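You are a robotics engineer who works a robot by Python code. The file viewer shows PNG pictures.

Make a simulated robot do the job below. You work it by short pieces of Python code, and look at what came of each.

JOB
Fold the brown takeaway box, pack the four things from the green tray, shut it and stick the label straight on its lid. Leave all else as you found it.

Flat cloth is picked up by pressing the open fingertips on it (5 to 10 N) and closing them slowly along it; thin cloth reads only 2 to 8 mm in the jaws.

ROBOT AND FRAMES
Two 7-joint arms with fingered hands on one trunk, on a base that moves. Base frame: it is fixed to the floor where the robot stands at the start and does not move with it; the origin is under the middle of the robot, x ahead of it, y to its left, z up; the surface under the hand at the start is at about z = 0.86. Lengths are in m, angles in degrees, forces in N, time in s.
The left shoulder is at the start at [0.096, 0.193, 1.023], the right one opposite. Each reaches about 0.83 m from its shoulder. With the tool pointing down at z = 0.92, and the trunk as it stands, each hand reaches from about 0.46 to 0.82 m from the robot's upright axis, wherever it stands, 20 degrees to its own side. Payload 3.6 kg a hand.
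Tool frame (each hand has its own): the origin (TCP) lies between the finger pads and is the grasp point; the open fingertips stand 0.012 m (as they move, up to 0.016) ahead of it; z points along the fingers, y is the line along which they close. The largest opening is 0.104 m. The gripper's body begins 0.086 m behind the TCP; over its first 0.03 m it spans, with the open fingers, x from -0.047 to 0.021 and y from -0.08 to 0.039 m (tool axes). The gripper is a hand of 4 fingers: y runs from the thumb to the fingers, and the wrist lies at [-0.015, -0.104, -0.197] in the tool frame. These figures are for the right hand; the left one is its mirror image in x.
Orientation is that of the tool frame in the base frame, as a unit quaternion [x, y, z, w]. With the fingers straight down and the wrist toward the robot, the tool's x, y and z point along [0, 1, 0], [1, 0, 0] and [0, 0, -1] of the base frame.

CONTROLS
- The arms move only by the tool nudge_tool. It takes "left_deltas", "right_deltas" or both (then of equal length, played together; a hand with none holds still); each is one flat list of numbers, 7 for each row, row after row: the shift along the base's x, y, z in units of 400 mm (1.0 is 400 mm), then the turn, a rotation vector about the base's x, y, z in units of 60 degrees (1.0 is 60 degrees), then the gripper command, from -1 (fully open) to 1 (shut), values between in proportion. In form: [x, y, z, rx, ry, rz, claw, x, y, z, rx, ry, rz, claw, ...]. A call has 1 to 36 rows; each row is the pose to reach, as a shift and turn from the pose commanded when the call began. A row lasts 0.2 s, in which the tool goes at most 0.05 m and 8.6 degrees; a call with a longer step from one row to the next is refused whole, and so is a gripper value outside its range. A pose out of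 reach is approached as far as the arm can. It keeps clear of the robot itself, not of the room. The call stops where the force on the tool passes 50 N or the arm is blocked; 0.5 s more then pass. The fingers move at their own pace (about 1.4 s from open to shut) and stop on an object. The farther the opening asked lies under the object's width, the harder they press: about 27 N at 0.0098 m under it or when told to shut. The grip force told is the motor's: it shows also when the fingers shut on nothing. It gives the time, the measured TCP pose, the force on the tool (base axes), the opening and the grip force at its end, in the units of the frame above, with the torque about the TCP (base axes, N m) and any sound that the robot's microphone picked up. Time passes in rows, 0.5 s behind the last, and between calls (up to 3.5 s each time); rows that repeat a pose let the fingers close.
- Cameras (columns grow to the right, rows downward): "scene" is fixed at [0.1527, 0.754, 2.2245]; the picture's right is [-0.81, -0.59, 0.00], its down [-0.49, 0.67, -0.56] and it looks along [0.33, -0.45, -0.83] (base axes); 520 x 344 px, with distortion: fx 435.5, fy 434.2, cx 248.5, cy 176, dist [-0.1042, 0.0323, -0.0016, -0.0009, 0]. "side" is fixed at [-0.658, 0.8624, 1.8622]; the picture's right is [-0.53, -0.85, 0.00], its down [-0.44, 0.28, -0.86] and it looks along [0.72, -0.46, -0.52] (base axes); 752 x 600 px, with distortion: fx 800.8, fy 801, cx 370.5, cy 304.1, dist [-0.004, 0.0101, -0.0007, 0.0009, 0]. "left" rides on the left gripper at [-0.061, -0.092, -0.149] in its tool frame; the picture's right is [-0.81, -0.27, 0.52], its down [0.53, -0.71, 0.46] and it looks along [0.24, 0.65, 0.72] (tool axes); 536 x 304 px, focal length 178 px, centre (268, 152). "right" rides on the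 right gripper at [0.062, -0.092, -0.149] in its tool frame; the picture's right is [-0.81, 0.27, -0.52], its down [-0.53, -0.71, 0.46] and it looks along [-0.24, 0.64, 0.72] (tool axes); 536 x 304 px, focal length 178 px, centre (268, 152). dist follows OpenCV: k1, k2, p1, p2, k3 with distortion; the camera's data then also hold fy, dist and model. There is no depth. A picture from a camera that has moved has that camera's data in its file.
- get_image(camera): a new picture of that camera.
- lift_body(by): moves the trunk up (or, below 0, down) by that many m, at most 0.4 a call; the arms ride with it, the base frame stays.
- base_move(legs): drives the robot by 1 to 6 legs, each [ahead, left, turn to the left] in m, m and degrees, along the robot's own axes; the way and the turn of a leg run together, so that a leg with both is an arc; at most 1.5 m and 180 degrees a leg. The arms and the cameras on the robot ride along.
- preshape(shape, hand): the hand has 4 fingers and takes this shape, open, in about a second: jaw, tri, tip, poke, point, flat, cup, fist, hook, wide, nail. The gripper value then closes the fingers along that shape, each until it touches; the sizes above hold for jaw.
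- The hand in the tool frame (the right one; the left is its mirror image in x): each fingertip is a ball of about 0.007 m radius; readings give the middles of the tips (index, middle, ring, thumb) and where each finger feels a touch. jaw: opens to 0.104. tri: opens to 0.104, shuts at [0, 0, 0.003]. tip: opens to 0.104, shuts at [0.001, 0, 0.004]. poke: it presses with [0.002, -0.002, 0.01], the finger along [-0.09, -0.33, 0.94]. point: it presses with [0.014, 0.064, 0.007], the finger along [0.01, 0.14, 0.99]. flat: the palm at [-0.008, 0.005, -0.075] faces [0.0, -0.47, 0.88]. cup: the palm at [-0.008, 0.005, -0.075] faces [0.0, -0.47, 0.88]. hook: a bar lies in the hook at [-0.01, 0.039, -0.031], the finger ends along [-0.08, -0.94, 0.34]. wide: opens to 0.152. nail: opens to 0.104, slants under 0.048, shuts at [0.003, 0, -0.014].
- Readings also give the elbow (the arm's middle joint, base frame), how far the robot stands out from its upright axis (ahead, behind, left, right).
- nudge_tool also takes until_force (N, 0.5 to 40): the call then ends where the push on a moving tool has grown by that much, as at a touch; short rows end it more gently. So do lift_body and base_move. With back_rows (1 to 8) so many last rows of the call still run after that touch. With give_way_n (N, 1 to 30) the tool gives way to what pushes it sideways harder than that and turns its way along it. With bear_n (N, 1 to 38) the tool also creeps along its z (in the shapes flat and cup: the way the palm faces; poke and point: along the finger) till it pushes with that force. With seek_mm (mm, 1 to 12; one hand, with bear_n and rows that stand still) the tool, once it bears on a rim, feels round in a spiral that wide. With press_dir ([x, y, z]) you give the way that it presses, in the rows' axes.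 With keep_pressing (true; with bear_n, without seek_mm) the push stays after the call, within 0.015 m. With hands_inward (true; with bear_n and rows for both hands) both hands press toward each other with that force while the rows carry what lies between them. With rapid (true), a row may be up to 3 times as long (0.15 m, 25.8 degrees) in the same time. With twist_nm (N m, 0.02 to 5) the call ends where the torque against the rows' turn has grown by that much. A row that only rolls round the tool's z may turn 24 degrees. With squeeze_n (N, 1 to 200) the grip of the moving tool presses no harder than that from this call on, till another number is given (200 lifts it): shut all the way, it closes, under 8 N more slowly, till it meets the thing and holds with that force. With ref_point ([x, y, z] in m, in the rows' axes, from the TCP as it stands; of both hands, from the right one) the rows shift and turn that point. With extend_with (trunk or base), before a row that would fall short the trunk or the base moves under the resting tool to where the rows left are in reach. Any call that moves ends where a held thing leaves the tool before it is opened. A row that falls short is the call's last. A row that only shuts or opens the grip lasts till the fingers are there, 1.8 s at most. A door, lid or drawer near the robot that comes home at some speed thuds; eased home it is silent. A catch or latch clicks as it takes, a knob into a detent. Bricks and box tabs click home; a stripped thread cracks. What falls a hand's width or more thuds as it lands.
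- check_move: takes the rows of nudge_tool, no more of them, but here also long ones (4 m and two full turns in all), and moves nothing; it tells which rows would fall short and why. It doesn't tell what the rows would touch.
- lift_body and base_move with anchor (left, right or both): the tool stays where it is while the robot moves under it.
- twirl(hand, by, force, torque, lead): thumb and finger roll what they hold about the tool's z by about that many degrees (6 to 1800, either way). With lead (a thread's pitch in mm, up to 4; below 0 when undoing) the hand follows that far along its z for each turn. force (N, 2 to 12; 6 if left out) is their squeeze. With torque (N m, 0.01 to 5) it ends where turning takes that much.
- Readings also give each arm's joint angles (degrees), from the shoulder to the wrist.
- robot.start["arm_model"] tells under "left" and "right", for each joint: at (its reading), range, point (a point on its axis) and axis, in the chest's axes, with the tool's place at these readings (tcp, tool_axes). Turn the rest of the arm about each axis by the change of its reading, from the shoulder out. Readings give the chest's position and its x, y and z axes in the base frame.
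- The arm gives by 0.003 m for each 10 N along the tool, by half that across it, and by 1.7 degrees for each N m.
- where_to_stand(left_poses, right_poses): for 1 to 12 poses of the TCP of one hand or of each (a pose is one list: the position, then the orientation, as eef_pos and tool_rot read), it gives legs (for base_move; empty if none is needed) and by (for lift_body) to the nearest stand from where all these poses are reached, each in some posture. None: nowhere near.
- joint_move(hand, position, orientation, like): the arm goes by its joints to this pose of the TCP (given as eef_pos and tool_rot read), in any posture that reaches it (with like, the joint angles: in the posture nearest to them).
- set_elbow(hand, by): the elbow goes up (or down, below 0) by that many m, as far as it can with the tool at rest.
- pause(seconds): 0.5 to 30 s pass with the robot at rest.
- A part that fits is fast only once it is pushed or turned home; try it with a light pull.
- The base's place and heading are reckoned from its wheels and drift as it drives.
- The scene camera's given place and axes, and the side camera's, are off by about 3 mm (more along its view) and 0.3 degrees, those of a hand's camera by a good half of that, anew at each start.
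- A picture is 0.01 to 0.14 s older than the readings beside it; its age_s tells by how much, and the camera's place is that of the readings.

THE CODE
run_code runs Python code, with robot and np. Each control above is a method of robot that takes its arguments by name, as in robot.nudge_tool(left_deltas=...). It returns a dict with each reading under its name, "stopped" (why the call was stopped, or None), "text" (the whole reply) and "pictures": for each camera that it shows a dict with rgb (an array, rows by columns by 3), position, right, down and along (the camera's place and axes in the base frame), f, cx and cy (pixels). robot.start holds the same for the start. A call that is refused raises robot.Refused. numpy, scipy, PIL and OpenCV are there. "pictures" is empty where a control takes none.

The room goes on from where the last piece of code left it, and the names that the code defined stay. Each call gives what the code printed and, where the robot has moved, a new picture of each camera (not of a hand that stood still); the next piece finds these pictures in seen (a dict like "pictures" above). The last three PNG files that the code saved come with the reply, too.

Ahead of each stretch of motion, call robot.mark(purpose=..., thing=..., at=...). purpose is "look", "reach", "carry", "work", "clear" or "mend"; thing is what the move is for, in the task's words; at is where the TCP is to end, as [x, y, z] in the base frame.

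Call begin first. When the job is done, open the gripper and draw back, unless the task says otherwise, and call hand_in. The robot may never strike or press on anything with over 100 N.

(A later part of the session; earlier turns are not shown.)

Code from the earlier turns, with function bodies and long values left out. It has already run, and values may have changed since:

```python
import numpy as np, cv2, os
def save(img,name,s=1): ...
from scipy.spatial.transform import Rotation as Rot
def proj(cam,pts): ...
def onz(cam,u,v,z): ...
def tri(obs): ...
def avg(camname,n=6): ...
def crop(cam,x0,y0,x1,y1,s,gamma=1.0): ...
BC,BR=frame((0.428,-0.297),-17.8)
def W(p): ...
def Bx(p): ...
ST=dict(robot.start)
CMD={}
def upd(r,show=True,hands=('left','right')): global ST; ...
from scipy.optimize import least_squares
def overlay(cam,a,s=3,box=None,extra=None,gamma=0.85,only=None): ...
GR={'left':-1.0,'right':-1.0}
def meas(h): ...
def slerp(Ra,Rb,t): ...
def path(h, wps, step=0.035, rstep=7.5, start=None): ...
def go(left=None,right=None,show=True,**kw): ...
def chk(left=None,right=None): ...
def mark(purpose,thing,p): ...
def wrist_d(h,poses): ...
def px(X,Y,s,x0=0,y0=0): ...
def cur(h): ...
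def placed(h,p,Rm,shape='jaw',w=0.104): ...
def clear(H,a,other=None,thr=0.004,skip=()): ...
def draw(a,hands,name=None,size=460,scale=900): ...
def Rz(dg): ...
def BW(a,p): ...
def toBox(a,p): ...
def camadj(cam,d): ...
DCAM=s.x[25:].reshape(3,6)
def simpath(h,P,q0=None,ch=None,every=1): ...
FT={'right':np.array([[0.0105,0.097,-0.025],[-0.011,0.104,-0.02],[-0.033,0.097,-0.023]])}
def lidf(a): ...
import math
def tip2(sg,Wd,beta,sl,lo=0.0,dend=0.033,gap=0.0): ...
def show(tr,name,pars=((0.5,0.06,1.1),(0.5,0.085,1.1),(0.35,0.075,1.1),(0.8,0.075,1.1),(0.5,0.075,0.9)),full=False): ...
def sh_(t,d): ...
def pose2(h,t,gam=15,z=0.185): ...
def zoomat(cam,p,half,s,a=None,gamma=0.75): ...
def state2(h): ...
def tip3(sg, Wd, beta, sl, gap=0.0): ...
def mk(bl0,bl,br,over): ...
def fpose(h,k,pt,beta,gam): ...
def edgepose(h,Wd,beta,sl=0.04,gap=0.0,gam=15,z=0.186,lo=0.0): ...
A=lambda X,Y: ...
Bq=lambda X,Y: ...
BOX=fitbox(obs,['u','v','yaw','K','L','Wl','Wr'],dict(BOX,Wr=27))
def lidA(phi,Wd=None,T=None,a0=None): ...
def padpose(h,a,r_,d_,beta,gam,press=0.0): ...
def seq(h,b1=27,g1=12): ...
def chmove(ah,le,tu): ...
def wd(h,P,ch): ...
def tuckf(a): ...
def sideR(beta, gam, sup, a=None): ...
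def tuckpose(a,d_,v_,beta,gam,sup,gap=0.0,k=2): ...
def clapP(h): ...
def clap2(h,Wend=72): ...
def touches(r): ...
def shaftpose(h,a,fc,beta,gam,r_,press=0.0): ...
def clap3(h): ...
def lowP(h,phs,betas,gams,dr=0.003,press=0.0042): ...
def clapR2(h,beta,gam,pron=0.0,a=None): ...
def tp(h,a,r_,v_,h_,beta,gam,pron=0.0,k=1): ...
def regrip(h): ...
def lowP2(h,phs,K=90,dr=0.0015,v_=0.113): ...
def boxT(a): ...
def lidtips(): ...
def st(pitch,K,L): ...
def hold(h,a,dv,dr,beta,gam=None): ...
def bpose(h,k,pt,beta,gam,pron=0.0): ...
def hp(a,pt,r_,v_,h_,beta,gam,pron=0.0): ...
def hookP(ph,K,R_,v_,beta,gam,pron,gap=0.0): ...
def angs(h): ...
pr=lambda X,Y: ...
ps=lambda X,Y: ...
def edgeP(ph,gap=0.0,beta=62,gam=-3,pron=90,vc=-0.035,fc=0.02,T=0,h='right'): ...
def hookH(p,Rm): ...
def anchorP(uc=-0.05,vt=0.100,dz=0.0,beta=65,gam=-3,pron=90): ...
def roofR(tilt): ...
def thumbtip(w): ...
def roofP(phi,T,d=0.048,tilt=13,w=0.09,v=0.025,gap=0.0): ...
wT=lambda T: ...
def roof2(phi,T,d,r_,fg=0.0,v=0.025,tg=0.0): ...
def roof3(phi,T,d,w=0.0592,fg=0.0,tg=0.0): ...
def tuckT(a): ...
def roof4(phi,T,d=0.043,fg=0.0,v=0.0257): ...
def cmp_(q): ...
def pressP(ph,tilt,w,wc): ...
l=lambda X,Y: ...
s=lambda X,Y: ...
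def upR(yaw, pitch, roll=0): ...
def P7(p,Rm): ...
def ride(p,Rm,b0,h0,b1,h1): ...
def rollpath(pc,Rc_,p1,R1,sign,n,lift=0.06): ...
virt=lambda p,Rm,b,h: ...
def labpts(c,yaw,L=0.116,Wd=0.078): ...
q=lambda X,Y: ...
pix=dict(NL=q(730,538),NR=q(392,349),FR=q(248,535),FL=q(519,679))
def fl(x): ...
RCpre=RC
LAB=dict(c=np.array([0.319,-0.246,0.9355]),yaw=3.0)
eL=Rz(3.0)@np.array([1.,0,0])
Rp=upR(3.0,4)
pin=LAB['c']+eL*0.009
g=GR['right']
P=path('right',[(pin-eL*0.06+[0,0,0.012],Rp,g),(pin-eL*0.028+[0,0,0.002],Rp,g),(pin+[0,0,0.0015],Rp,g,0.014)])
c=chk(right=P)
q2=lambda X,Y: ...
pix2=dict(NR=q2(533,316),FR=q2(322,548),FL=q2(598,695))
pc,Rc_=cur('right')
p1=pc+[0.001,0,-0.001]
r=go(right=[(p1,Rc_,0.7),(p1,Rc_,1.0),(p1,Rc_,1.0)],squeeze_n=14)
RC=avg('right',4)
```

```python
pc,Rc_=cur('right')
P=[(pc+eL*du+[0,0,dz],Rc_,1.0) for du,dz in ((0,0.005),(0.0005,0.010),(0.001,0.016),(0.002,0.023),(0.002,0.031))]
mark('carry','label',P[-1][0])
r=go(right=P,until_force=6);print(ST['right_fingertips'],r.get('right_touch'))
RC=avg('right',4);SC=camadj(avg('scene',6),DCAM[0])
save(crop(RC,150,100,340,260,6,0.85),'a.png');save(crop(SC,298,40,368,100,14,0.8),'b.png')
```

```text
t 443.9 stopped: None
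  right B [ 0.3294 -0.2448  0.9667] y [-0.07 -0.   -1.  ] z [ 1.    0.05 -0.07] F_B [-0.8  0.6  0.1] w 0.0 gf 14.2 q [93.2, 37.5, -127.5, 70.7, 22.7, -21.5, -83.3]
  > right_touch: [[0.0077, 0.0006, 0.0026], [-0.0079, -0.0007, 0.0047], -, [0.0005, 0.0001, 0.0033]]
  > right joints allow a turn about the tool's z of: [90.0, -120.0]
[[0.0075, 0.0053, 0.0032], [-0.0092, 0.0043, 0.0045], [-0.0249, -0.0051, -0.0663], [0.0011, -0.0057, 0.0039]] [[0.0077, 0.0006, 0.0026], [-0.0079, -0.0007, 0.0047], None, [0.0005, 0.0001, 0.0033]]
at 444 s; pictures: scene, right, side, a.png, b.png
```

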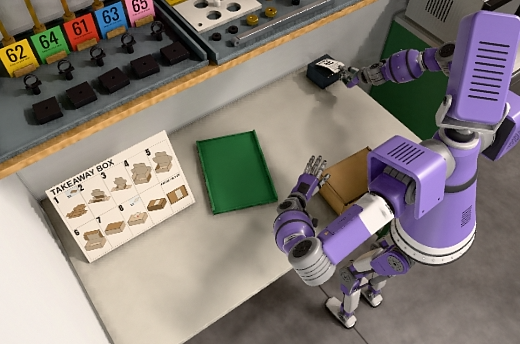

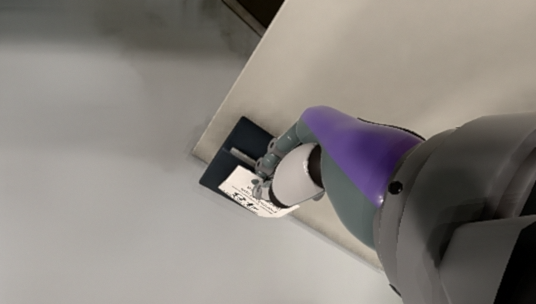

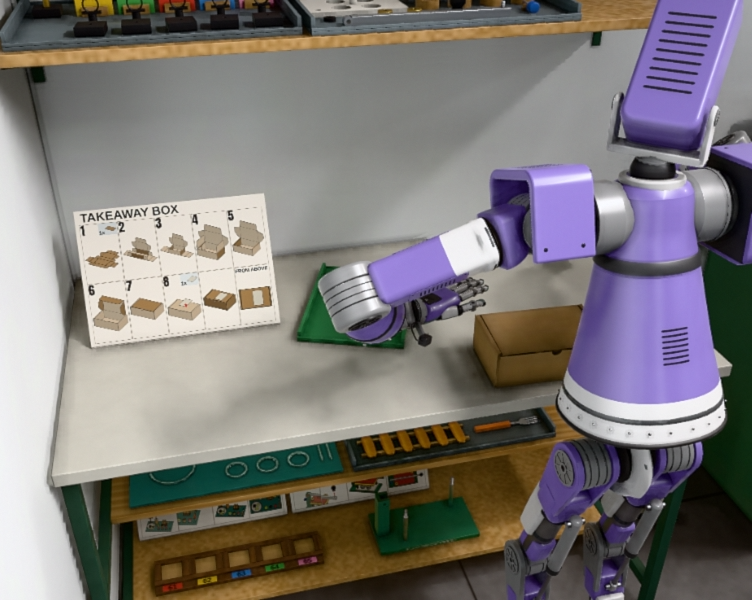

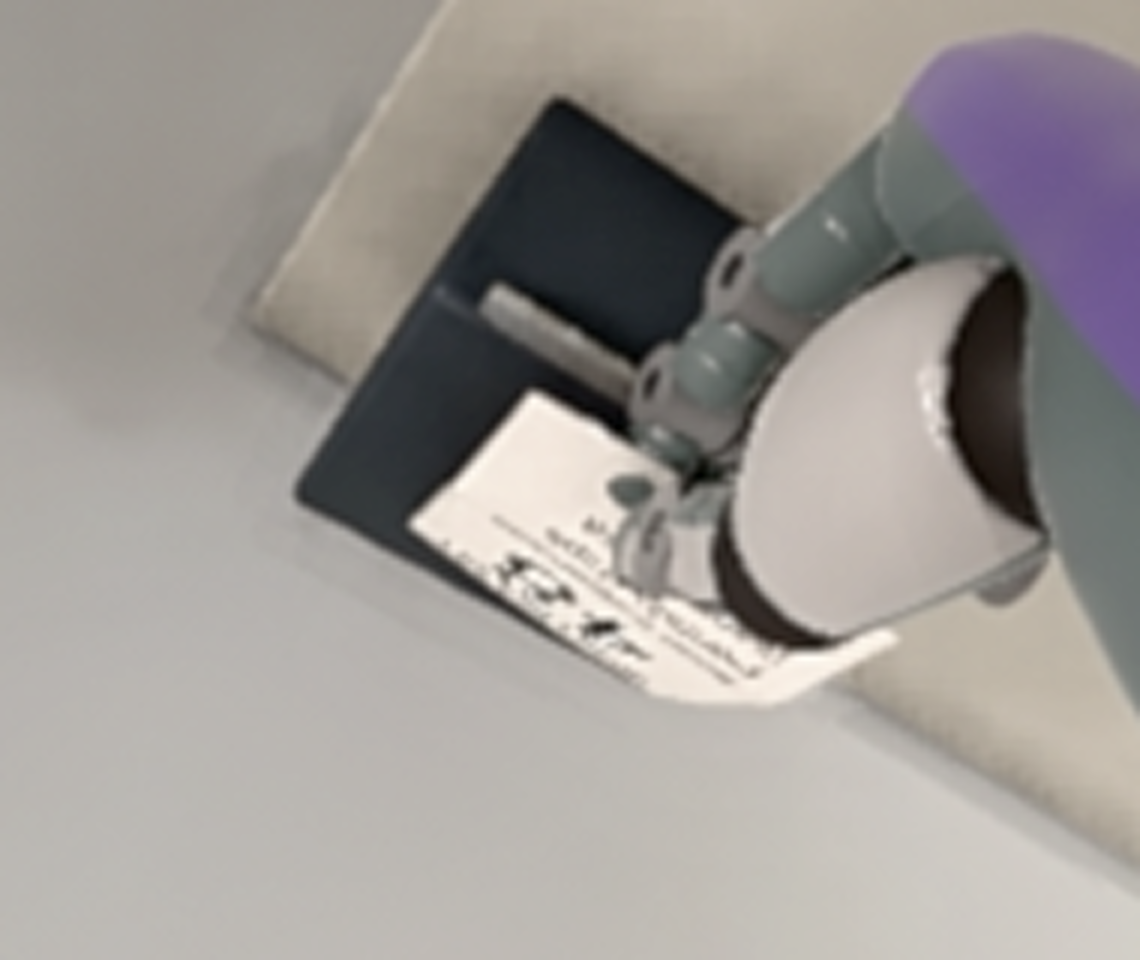

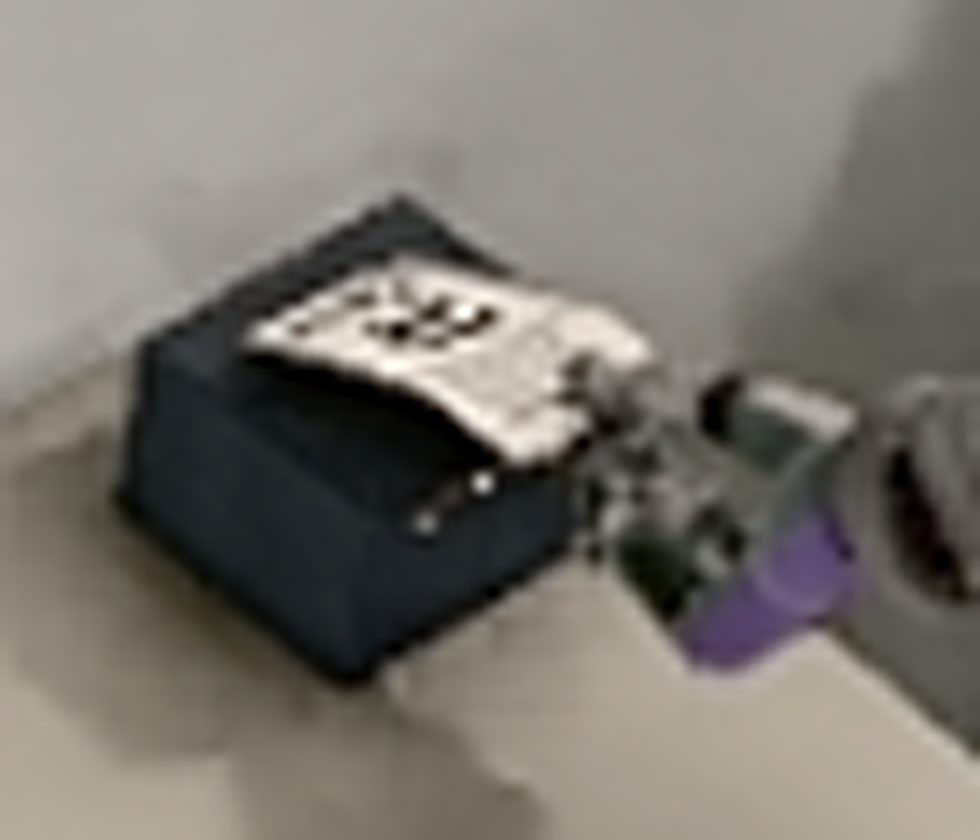

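```python
pc,Rc_=cur('right')
P=[(pc+eL*du+[0,0,dz],Rc_,1.0) for du,dz in ((0.002,0.008),(0.004,0.017),(0.007,0.027),(0.009,0.038),(0.010,0.05))]
c=chk(right=P)
mark('carry','label',P[-1][0])
r=go(right=P,until_force=5);print(ST['right_fingertips'],r.get('right_touch'))
RC=avg('right',4);SC=camadj(avg('scene',6),DCAM[0]);SD=camadj(avg('side',4),DCAM[1])
save(crop(RC,150,100,340,260,6,0.85),'a.png');save(crop(SC,298,35,368,95,14,0.8),'b.png')
```

```text
every row is in reach
right fingertips at the last pose, as now bent (base frame): [[0.677, -0.642, 1.012], [0.682, -0.627, 1.013], [0.619, -0.593, 1.027], [0.679, -0.635, 1.022]]
t 446.4 stopped: None
  right B [ 0.3406 -0.246   1.0176] y [-0.07 -0.   -1.  ] z [ 1.    0.05 -0.07] F_B [-0.5 -0.4 -1.3] w 0.0 gf 13.8 q [99.0, 39.4, -126.6, 74.1, 36.4, -23.2, -96.9]
  > right_touch: [[0.0085, 0.002, 0.0028], [-0.007, -0.0006, 0.0045], -, [0.0002, -0.0007, 0.0035]]
  > right joints allow a turn about the tool's z of: [120.0, -160.0]
[[0.0075, 0.0053, 0.0032], [-0.0075, 0.0029, 0.0041], [-0.0247, -0.0043, -0.0662], [0.0018, -0.0064, 0.003]] [[0.0085, 0.002, 0.0028], [-0.007, -0.0006, 0.0045], None, [0.0002, -0.0007, 0.0035]]
at 446 s; pictures: scene, right, side, a.png, b.png
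```

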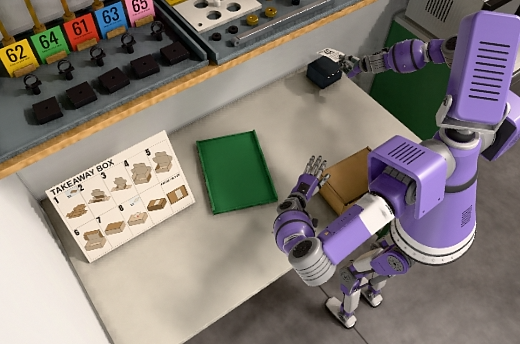

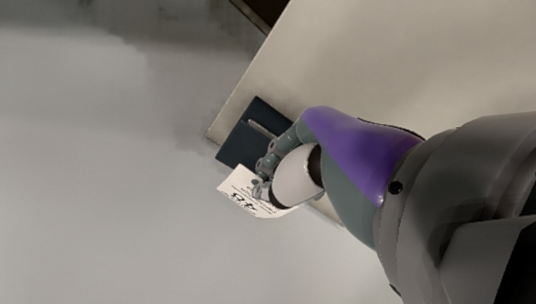

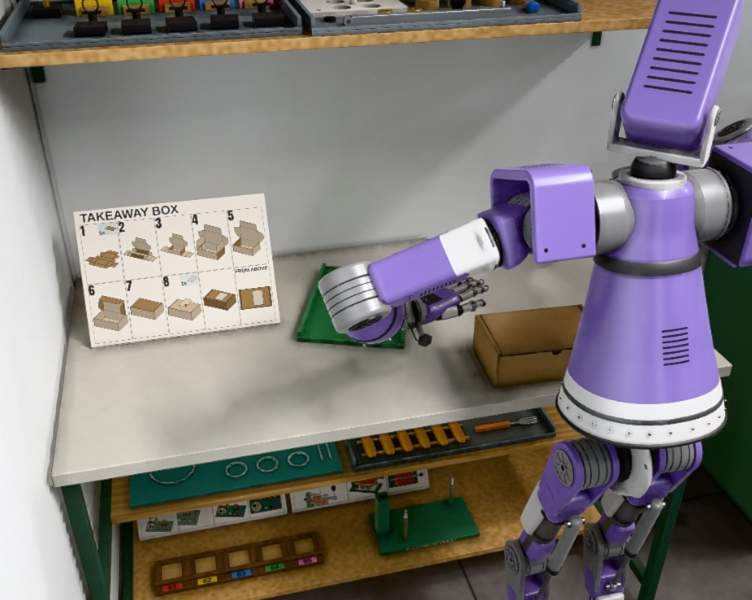

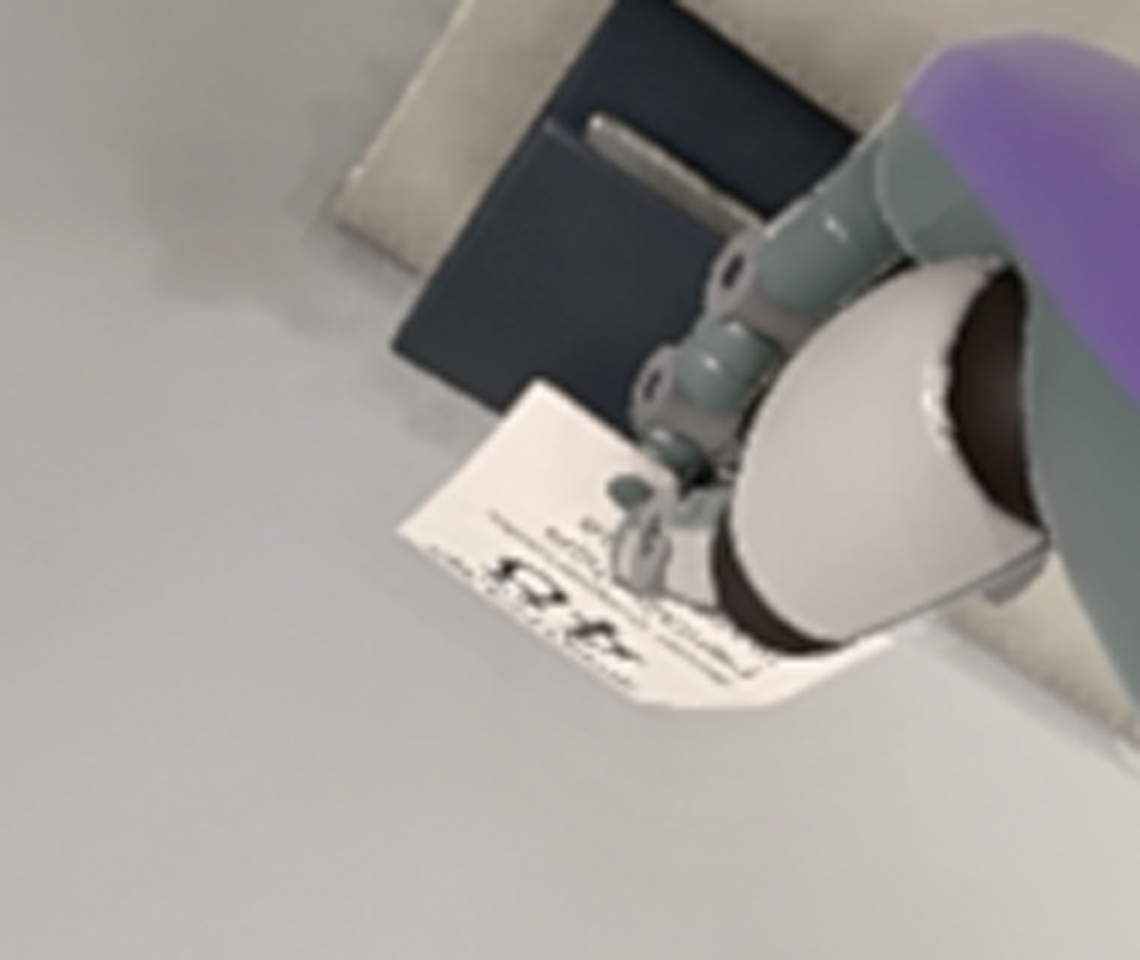

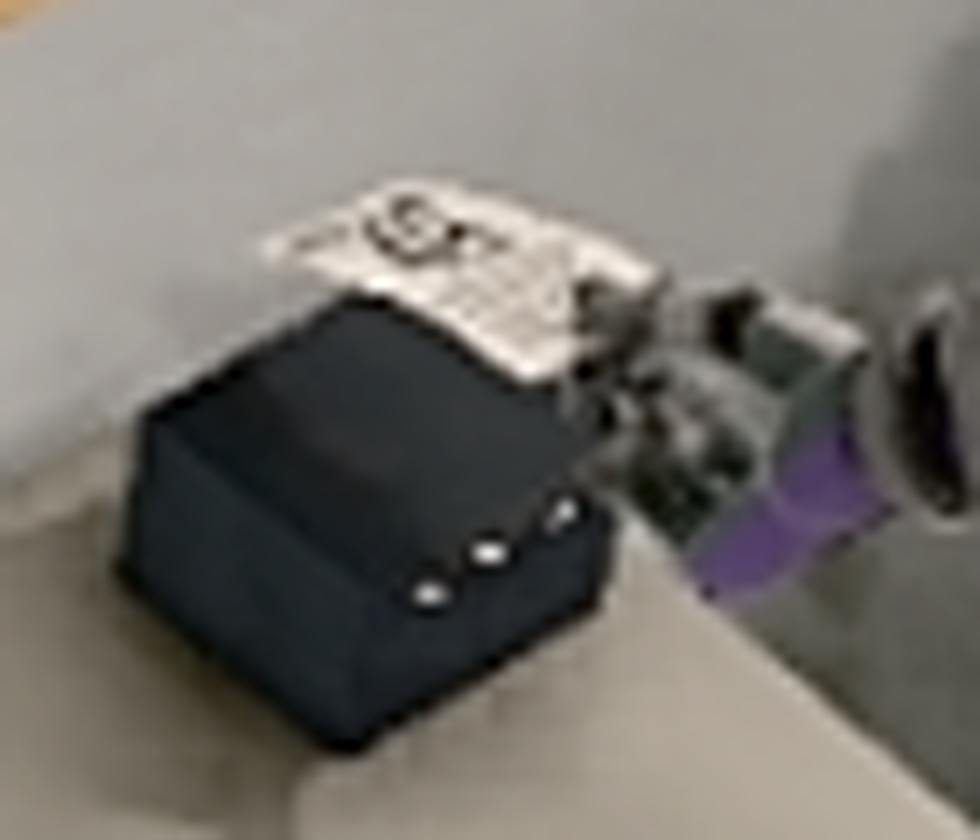

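```python
RCh=RC;SCh=SC;PH_=meas('right')
mark('carry','label',meas('right')[0]+[-0.222,0.075,0])
r=robot.base_move(legs=[[-0.222,0.075,0]]);upd(r);CMD.clear();print(ST['right_fingertips'])
xb,yb,hb=ST['robot x, y, heading'];print(Bx([xb,yb,0])[:2],hb-math.degrees(math.atan2(BR[1,0],BR[0,0])))
RC=avg('right',4);SC=camadj(avg('scene',6),DCAM[0]);LC=avg('left',4)
save(crop(RC,150,100,340,260,6,0.85),'a.png');save(crop(SC,300,85,420,215,9,0.8),'b.png');save(overlay(LC,BOX,5,(170,20,370,220)),'c.png')
```

```text
t 448.8 stopped: None
  left B [-0.2717  0.3086  0.9392] y [ 0.39 -0.74  0.55] z [ 0.27 -0.47 -0.84] F_B [ 0.4 -0.4 -0.1] w 0.096 gf 0.0 q [-11.7, 76.7, -24.7, 113.5, -11.3, 27.1, 53.4]
  right B [ 0.1148 -0.1746  1.0166] y [-0.07 -0.   -1.  ] z [ 1.    0.04 -0.07] F_B [-0.7 -0.  -0.5] w 0.0 gf 14.1 q [98.9, 39.4, -126.5, 74.0, 36.3, -23.2, -96.8]
  > right_touch: [[0.0081, 0.0006, 0.0032], [-0.0071, -0.0009, 0.0041], -, [0.0005, -0.0011, 0.0028]]
[[0.0075, 0.0053, 0.0032], [-0.0075, 0.0029, 0.0041], [-0.0247, -0.0043, -0.0662], [-0.0001, -0.0061, 0.0024]]
[-0.5618  0.1048] 0.0
at 449 s; pictures: scene, right, left, side, a.png, b.png, c.png
```

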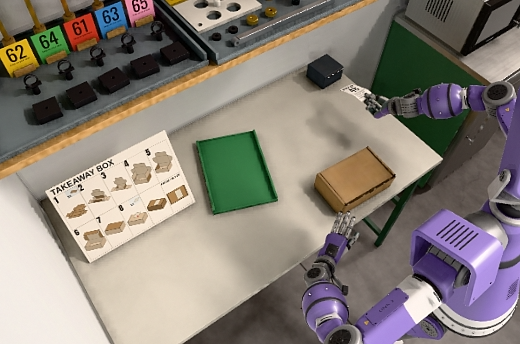

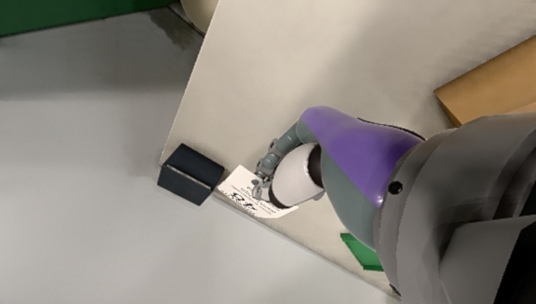

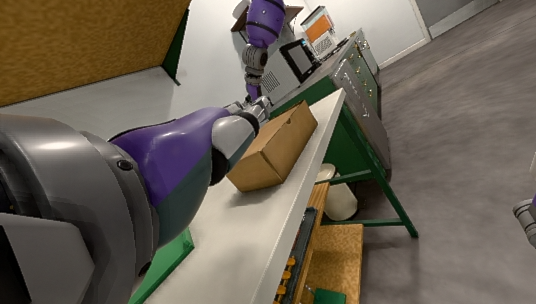

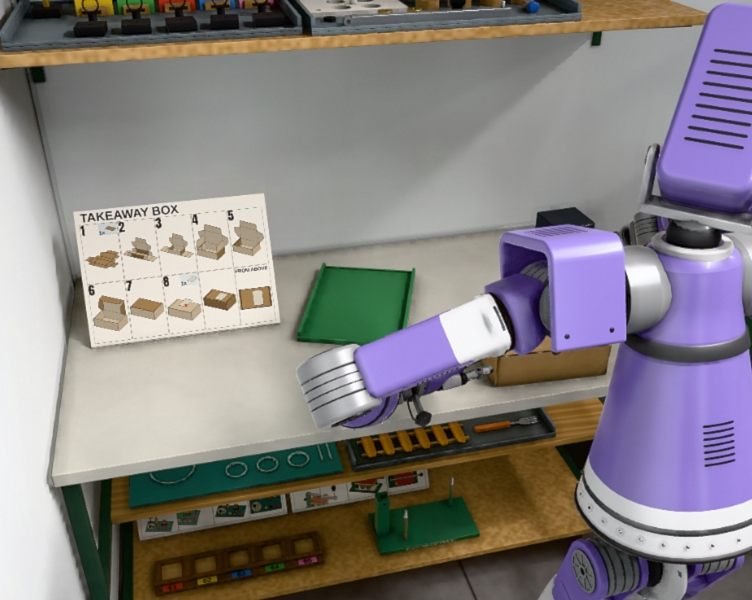

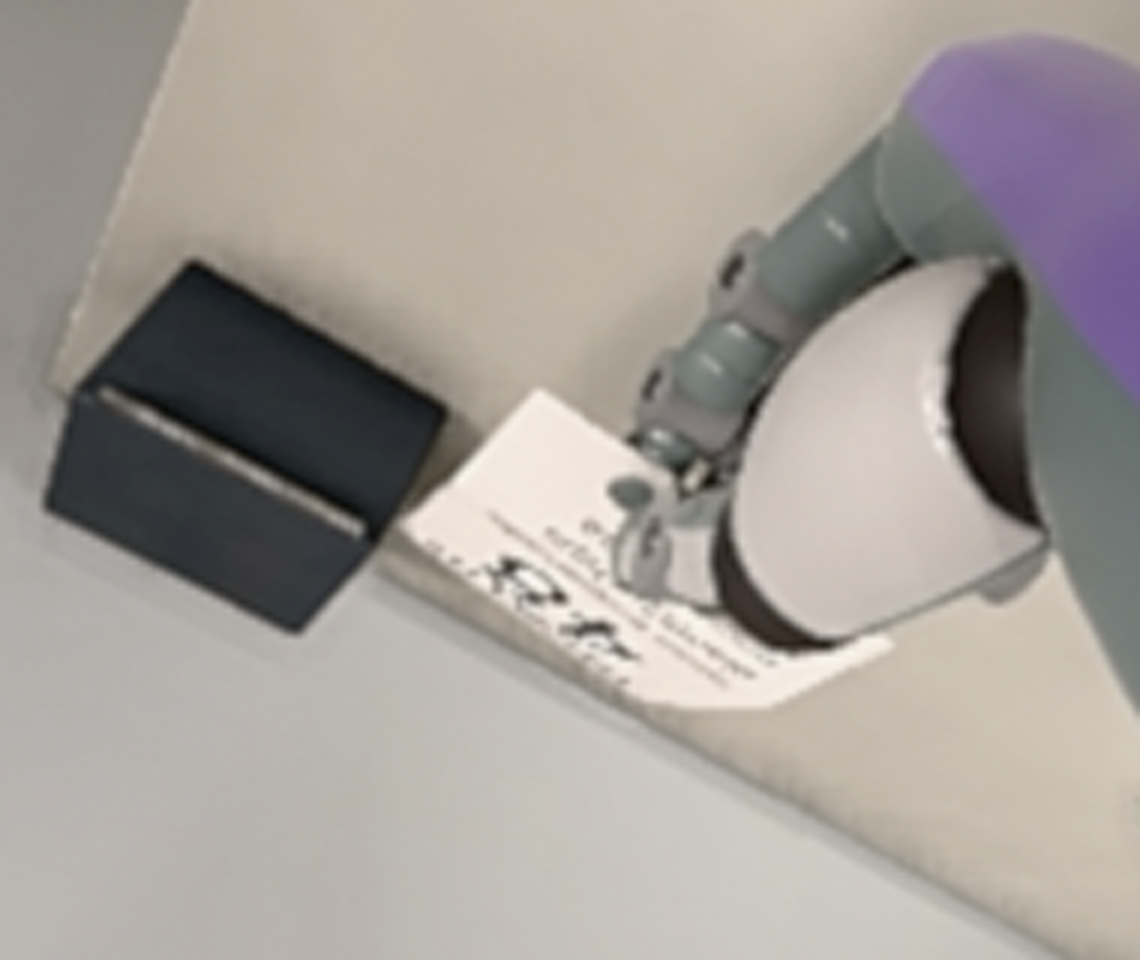

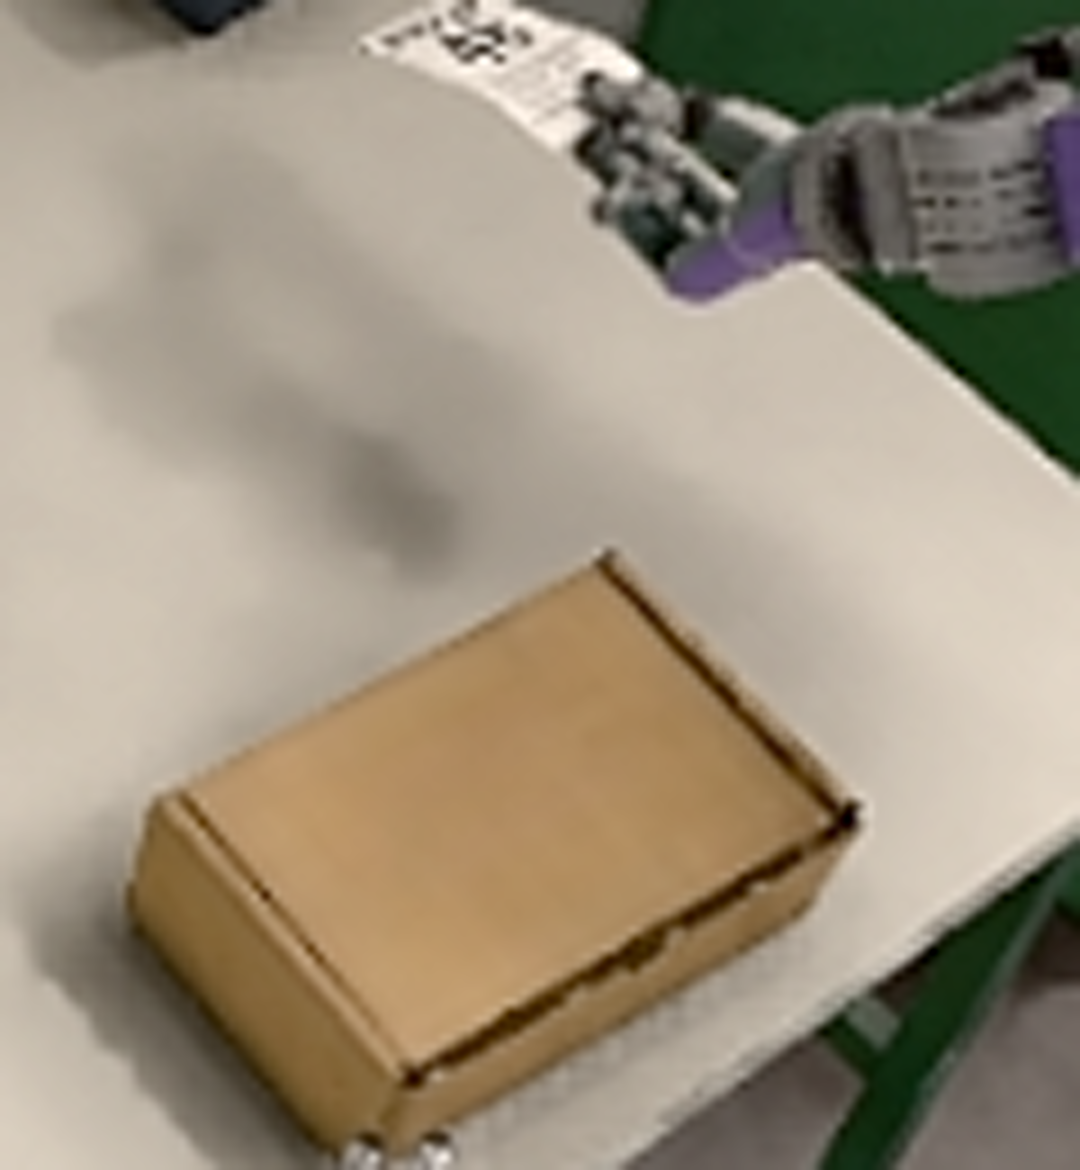

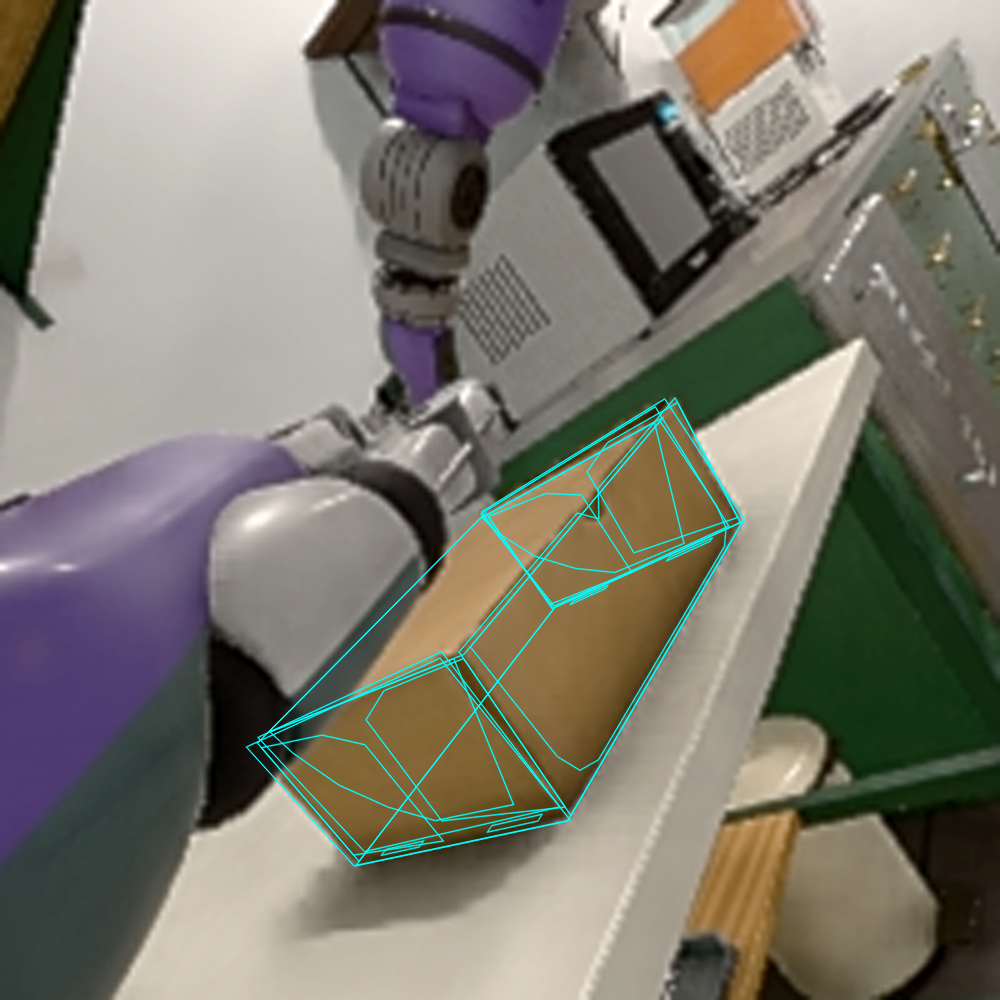

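```python
RC=avg('right',10);SC=camadj(avg('scene',12),DCAM[0])
save(crop(RC,205,155,315,230,12,1.3),'a.png');save(crop(SC,332,75,382,115,24,1.2),'b.png')
```

```text
at 449 s; pictures: a.png, b.png
```

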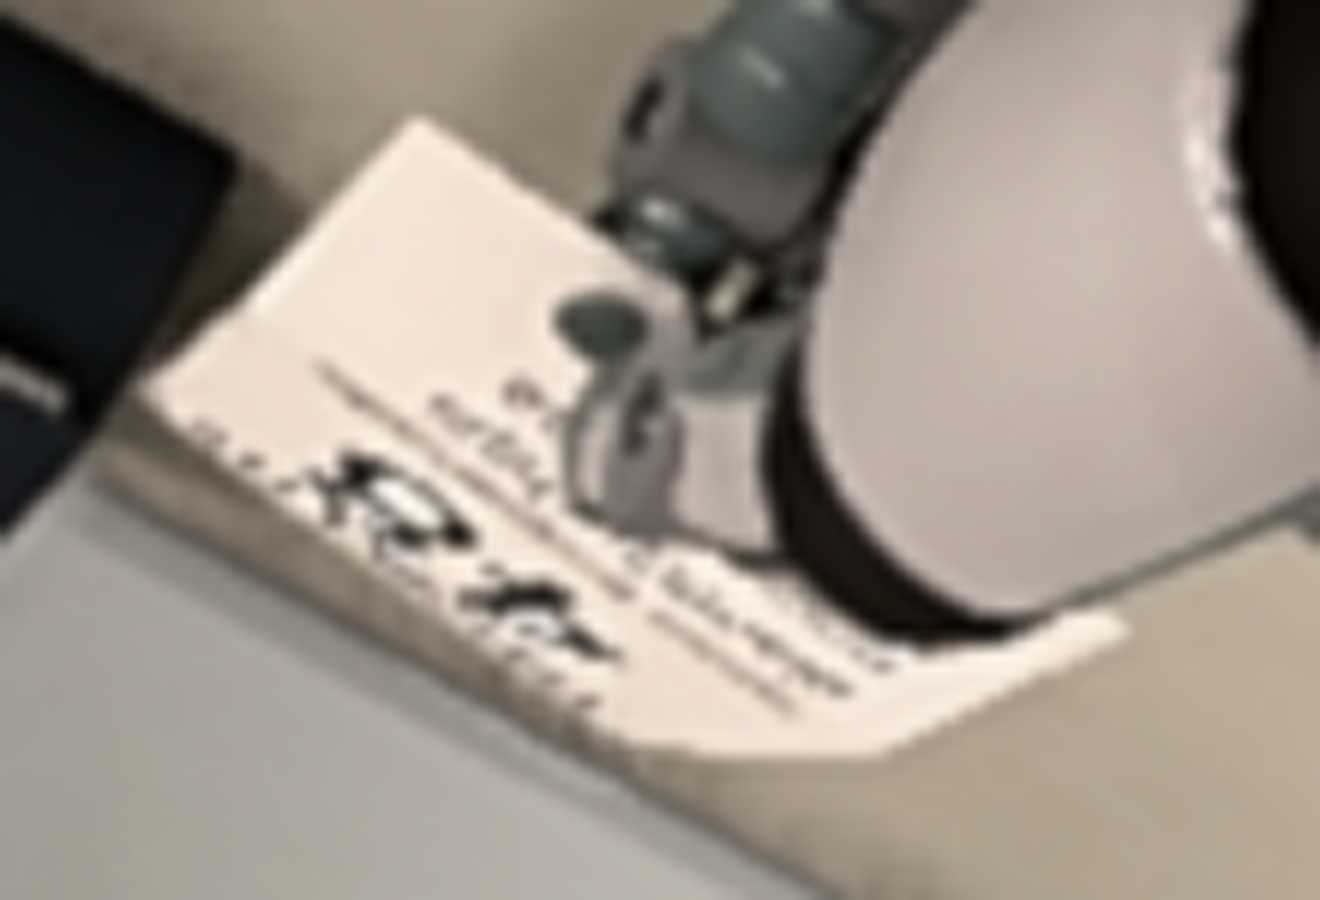

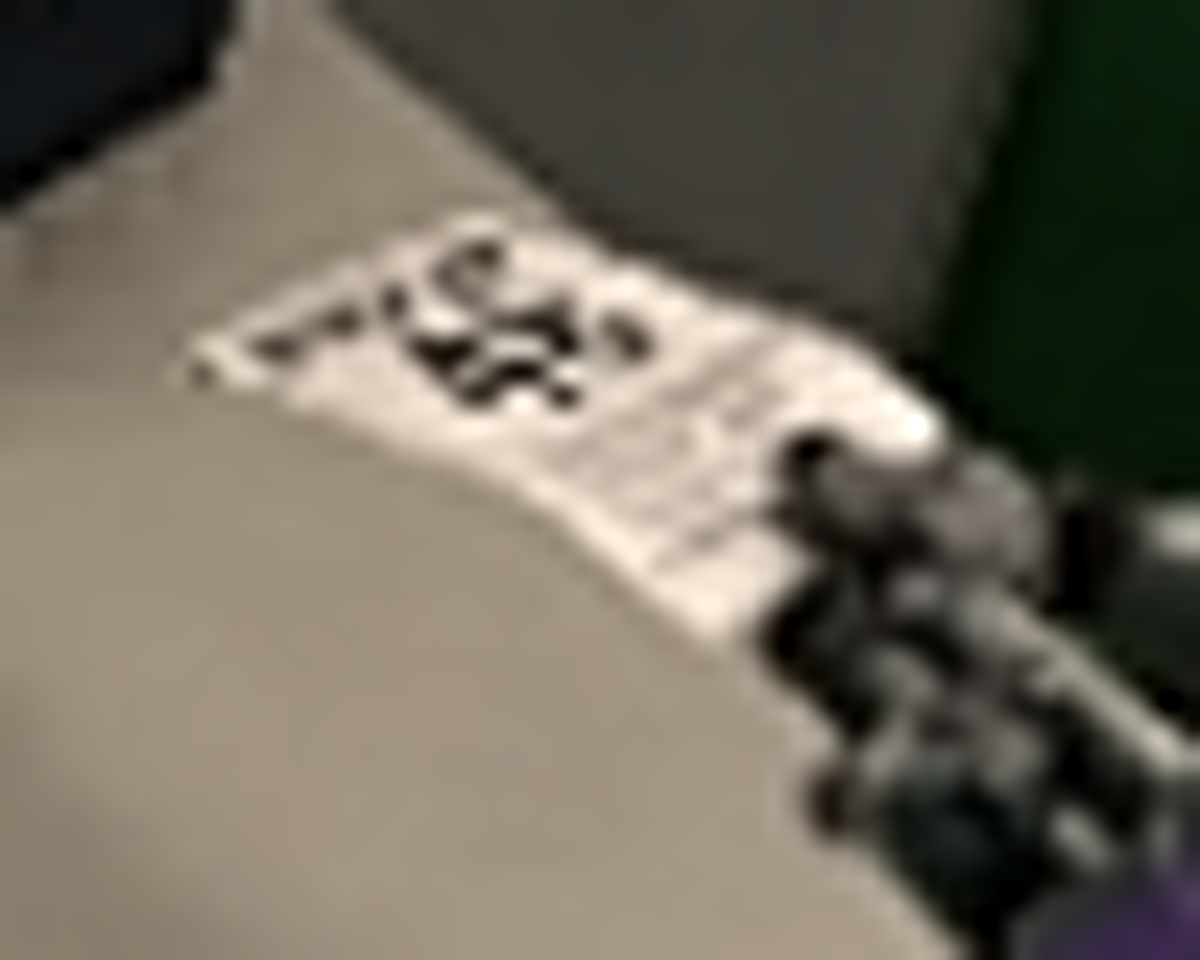

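```python
LL,LW=0.118,0.079
def labmodel(x,p,Rm):
    # x: near-edge centre in tool (mm), yaw,pitch,roll (deg), two droop angles
    R0_=np.c_[[0,0,1.],[-1,0,0],[0,-1,0]]   # label x forward, y left, z up in tool axes
    Rl=Rm@R0_@Rot.from_euler('ZYX',x[3:6],degrees=True).as_matrix();c=p+Rm@np.array(x[:3])/1000
    out={};an=0
    for i in range(4):
        out['L%d'%i]=c+Rl[:,1]*LW/2;out['R%d'%i]=c-Rl[:,1]*LW/2;out['C%d'%i]=c
        if i<3:
            if i: an+=x[5+i]
            c=c+Rl@np.array([math.cos(math.radians(an)),0,-math.sin(math.radians(an))])*LL/3
    return out,Rl
q=lambda X,Y:px(X,Y,12,205,155);s=lambda X,Y:px(X,Y,24,332,75)
ob=[(RC,'R0',q(415,112)),(RC,'R1',q(240,310)),(RC,'R3',q(138,390)),(RC,'L0',q(1135,628)),(RC,'L1',q(885,755)),(RC,'L2',q(700,755)),(RC,'L3',q(612,735)),
(SC,'L0',s(718,650)),(SC,'L1',s(545,510)),(SC,'L3',s(175,355)),(SC,'R3',s(475,205)),(SC,'R1',s(830,325))]
pm,Rmm=meas('right')
def fl(x):
    M,Rl=labmodel(x,pm,Rmm);res=[proj(c,W(M[k]))-np.array(v)+(x[8:10] if c is SC else 0) for c,k,v in ob]
    pin_=pm+Rmm@np.array([0,-0.0008,0.003])
    return np.r_[np.concatenate(res),((pin_-M['C0'])@Rl[:,2])*1000,x[8:10]*0.2]
s_=least_squares(fl,[0,0,-9,0,0,0,15,5,0,0]);XL=s_.x;print(XL.round(1),s_.fun.round(1))
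M,Rl=labmodel(XL,pm,Rmm);print({k:(v-pm).round(4).tolist() for k,v in M.items()});print(Rot.from_matrix(Rl).as_euler('ZYX',degrees=True))
save(overlay(RC,None,12,(205,155,315,230),extra=list(M.values())),'a.png')
```

```text
[-3.5  0.6 -3.9  0.4 -4.1  6.1 14.7  8.9  1.1  0.9] [-0.5 -0.1 -0.6 -0.5 -1.5 -0.1  0.4  1.1 -0.2  0.1  1.6  0.8  0.5 -0.6 -0.2 -0.4 -0.4 -0.3 -0.2  0.4  0.2 -0.1  0.7  0.3  1.3  0.2  0.2]
{'L0': [-0.006, 0.0425, 0.004], 'R0': [-0.002, -0.0359, -0.0046], 'C0': [-0.004, 0.0033, -0.0003], 'L1': [0.0333, 0.0445, 0.004], 'R1': [0.0372, -0.0339, -0.0045], 'C1': [0.0352, 0.0053, -0.0002], 'L2': [0.0712, 0.0475, -0.0058], 'R2': [0.0752, -0.0309, -0.0144], 'C2': [0.0732, 0.0083, -0.0101], 'L3': [0.1072, 0.051, -0.0214], 'R3': [0.1111, -0.0274, -0.03], 'C3': [0.1092, 0.0118, -0.0257]}
[ 2.8961 -0.1251  6.2256]
at 449 s; pictures: a.png
```

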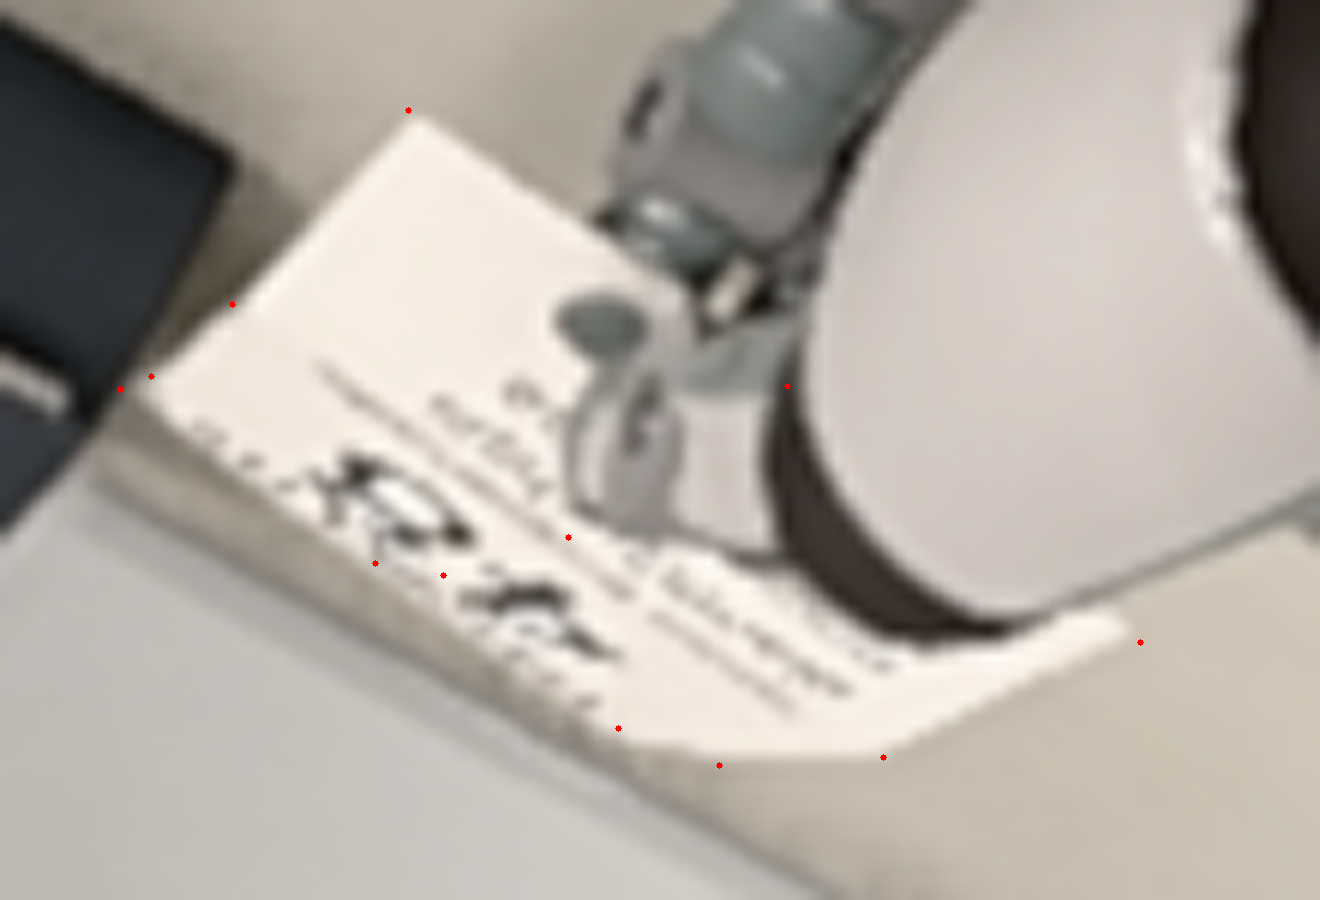

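```python
s=lambda X,Y:px(X,Y,9,300,85)
SCb=camadj(avg('scene',10),DCAM[0])
def labpose(u,h,pit,v=0.0,dyaw=0.0,x=None):
    x=XL if x is None else x
    M,Rrel=labmodel(x,np.zeros(3),np.eye(3));Rt=Rz(BOX['yaw']+dyaw)@Rot.from_euler('y',pit,degrees=True).as_matrix();Rm=Rt@Rrel.T
    ref=M['C0']+Rrel[:,0]*0.007
    return BW(BOX,[u,v,0.0835+h])-Rm@ref,Rm,1.0
def leftP(u,v,h,beta=85,gam=15,pron=90,k=1): return bpose('left',k,[u,v,0.0835+0.0075+h],beta,gam,pron)
hov=labpose(-0.043,0.068,10)
M,_=labmodel(XL,*hov[:2]);print({k:toBox(BOX,v).round(4).tolist() for k,v in M.items() if k[0]=='C' or k[1]=='3'})
PR=path('right',[(np.array([-0.08,0.02,1.03]),slerp(cur('right')[1],hov[1],0.8),1.0),hov+(0.02,)],step=0.028)
lh=leftP(0.04,0.095,0.03)
PL=path('left',[lh],step=0.03)
print(len(PR),len(PL),wrist_d('right',PR[-1:]),wrist_d('left',[lh,leftP(0.04,0.012,0)]))
c=chk(left=PL+[leftP(0.04,0.012,0)],right=PR+[labpose(-0.046,0.03,10),labpose(-0.09,0.035,10)])
simpath('right',PR,every=20);simpath('left',PL,every=20)
for nm,pl_ in (('hover',lh),('press',leftP(0.04,0.012,0))):
    print(nm,[toBox(BOX,pl_[0]+pl_[1]@t).round(3).tolist() for t in list(FT['left'])+[np.array(ST['left_fingertips'][3])]],clear(placed('left',*pl_[:2],'flat',0.104),BOX,placed('right',*labpose(-0.046,0.03,10)[:2],'jaw',0.0),thr=0.004))
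print(clear(placed('right',*labpose(-0.046,0.03,10)[:2],'jaw',0.0),BOX,thr=0.02))
print([clear(placed('left',p,Rm,'flat',0.104),BOX,thr=0.01) for p,Rm,g in PL])
draw(BOX,[placed('left',*leftP(0.04,0.012,0)[:2],'flat',0.104),placed('right',*labpose(-0.046,0.03,10)[:2],'jaw',0.0)],'a.png',size=520,scale=1100);
```

```text
{'C0': [-0.0499, -0.0, 0.1527], 'C1': [-0.0112, -0.0, 0.1459], 'C2': [0.0246, -0.0, 0.1294], 'L3': [0.0573, 0.0395, 0.1077], 'R3': [0.0573, -0.0395, 0.1077], 'C3': [0.0573, 0.0, 0.1077]}
15 7 [0.345] [0.546 0.543]
every row is in reach
left fingertips at the last pose, as now bent (base frame): [[0.373, -0.183, 0.956], [0.391, -0.2, 0.952], [0.415, -0.196, 0.955], [0.359, -0.134, 0.968]]
right fingertips at the last pose, as now bent (base frame): [[0.262, -0.175, 0.976], [0.269, -0.16, 0.976], [0.214, -0.119, 0.998], [0.268, -0.167, 0.986]]
0 [ 0.095 -0.155  1.018] [  89.   44. -107.   81.   35.  -35. -108.] err 0.0 elbow [-0.32 -0.29  1.26]
14 [-0.15   0.071  1.013] [  91.   17. -114.  121.   36.  -93.  -66.] err 0.0 elbow [-0.25 -0.15  1.26]
0 [-0.243  0.302  0.939] [  8.  74. -38. 109. -28.  29.  71.] err 0.0 elbow [-0.53  0.59  1.21]
6 [-0.071  0.262  0.939] [ 65.  39. -68.  61. -61.  67.  94.] err 0.0 elbow [-0.33  0.47  1.18]
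hover [[0.017, 0.103, 0.124], [0.04, 0.095, 0.121], [0.062, 0.106, 0.124], [-0.015, 0.143, 0.137]] []
press [[0.017, 0.02, 0.094], [0.04, 0.012, 0.091], [0.062, 0.023, 0.094], [-0.015, 0.06, 0.107]] ['mid-L 2', 'ring-L 3']
['idx-F 11', 'idx-L 16', 'idx-T 16', 'mid-F 11', 'mid-L 15', 'mid-T 15', 'ring-F 8', 'ring-L 13', 'ring-T 13']
[[], [], [], [], [], [], []]
at 449 s; pictures: scene, side, a.png
```

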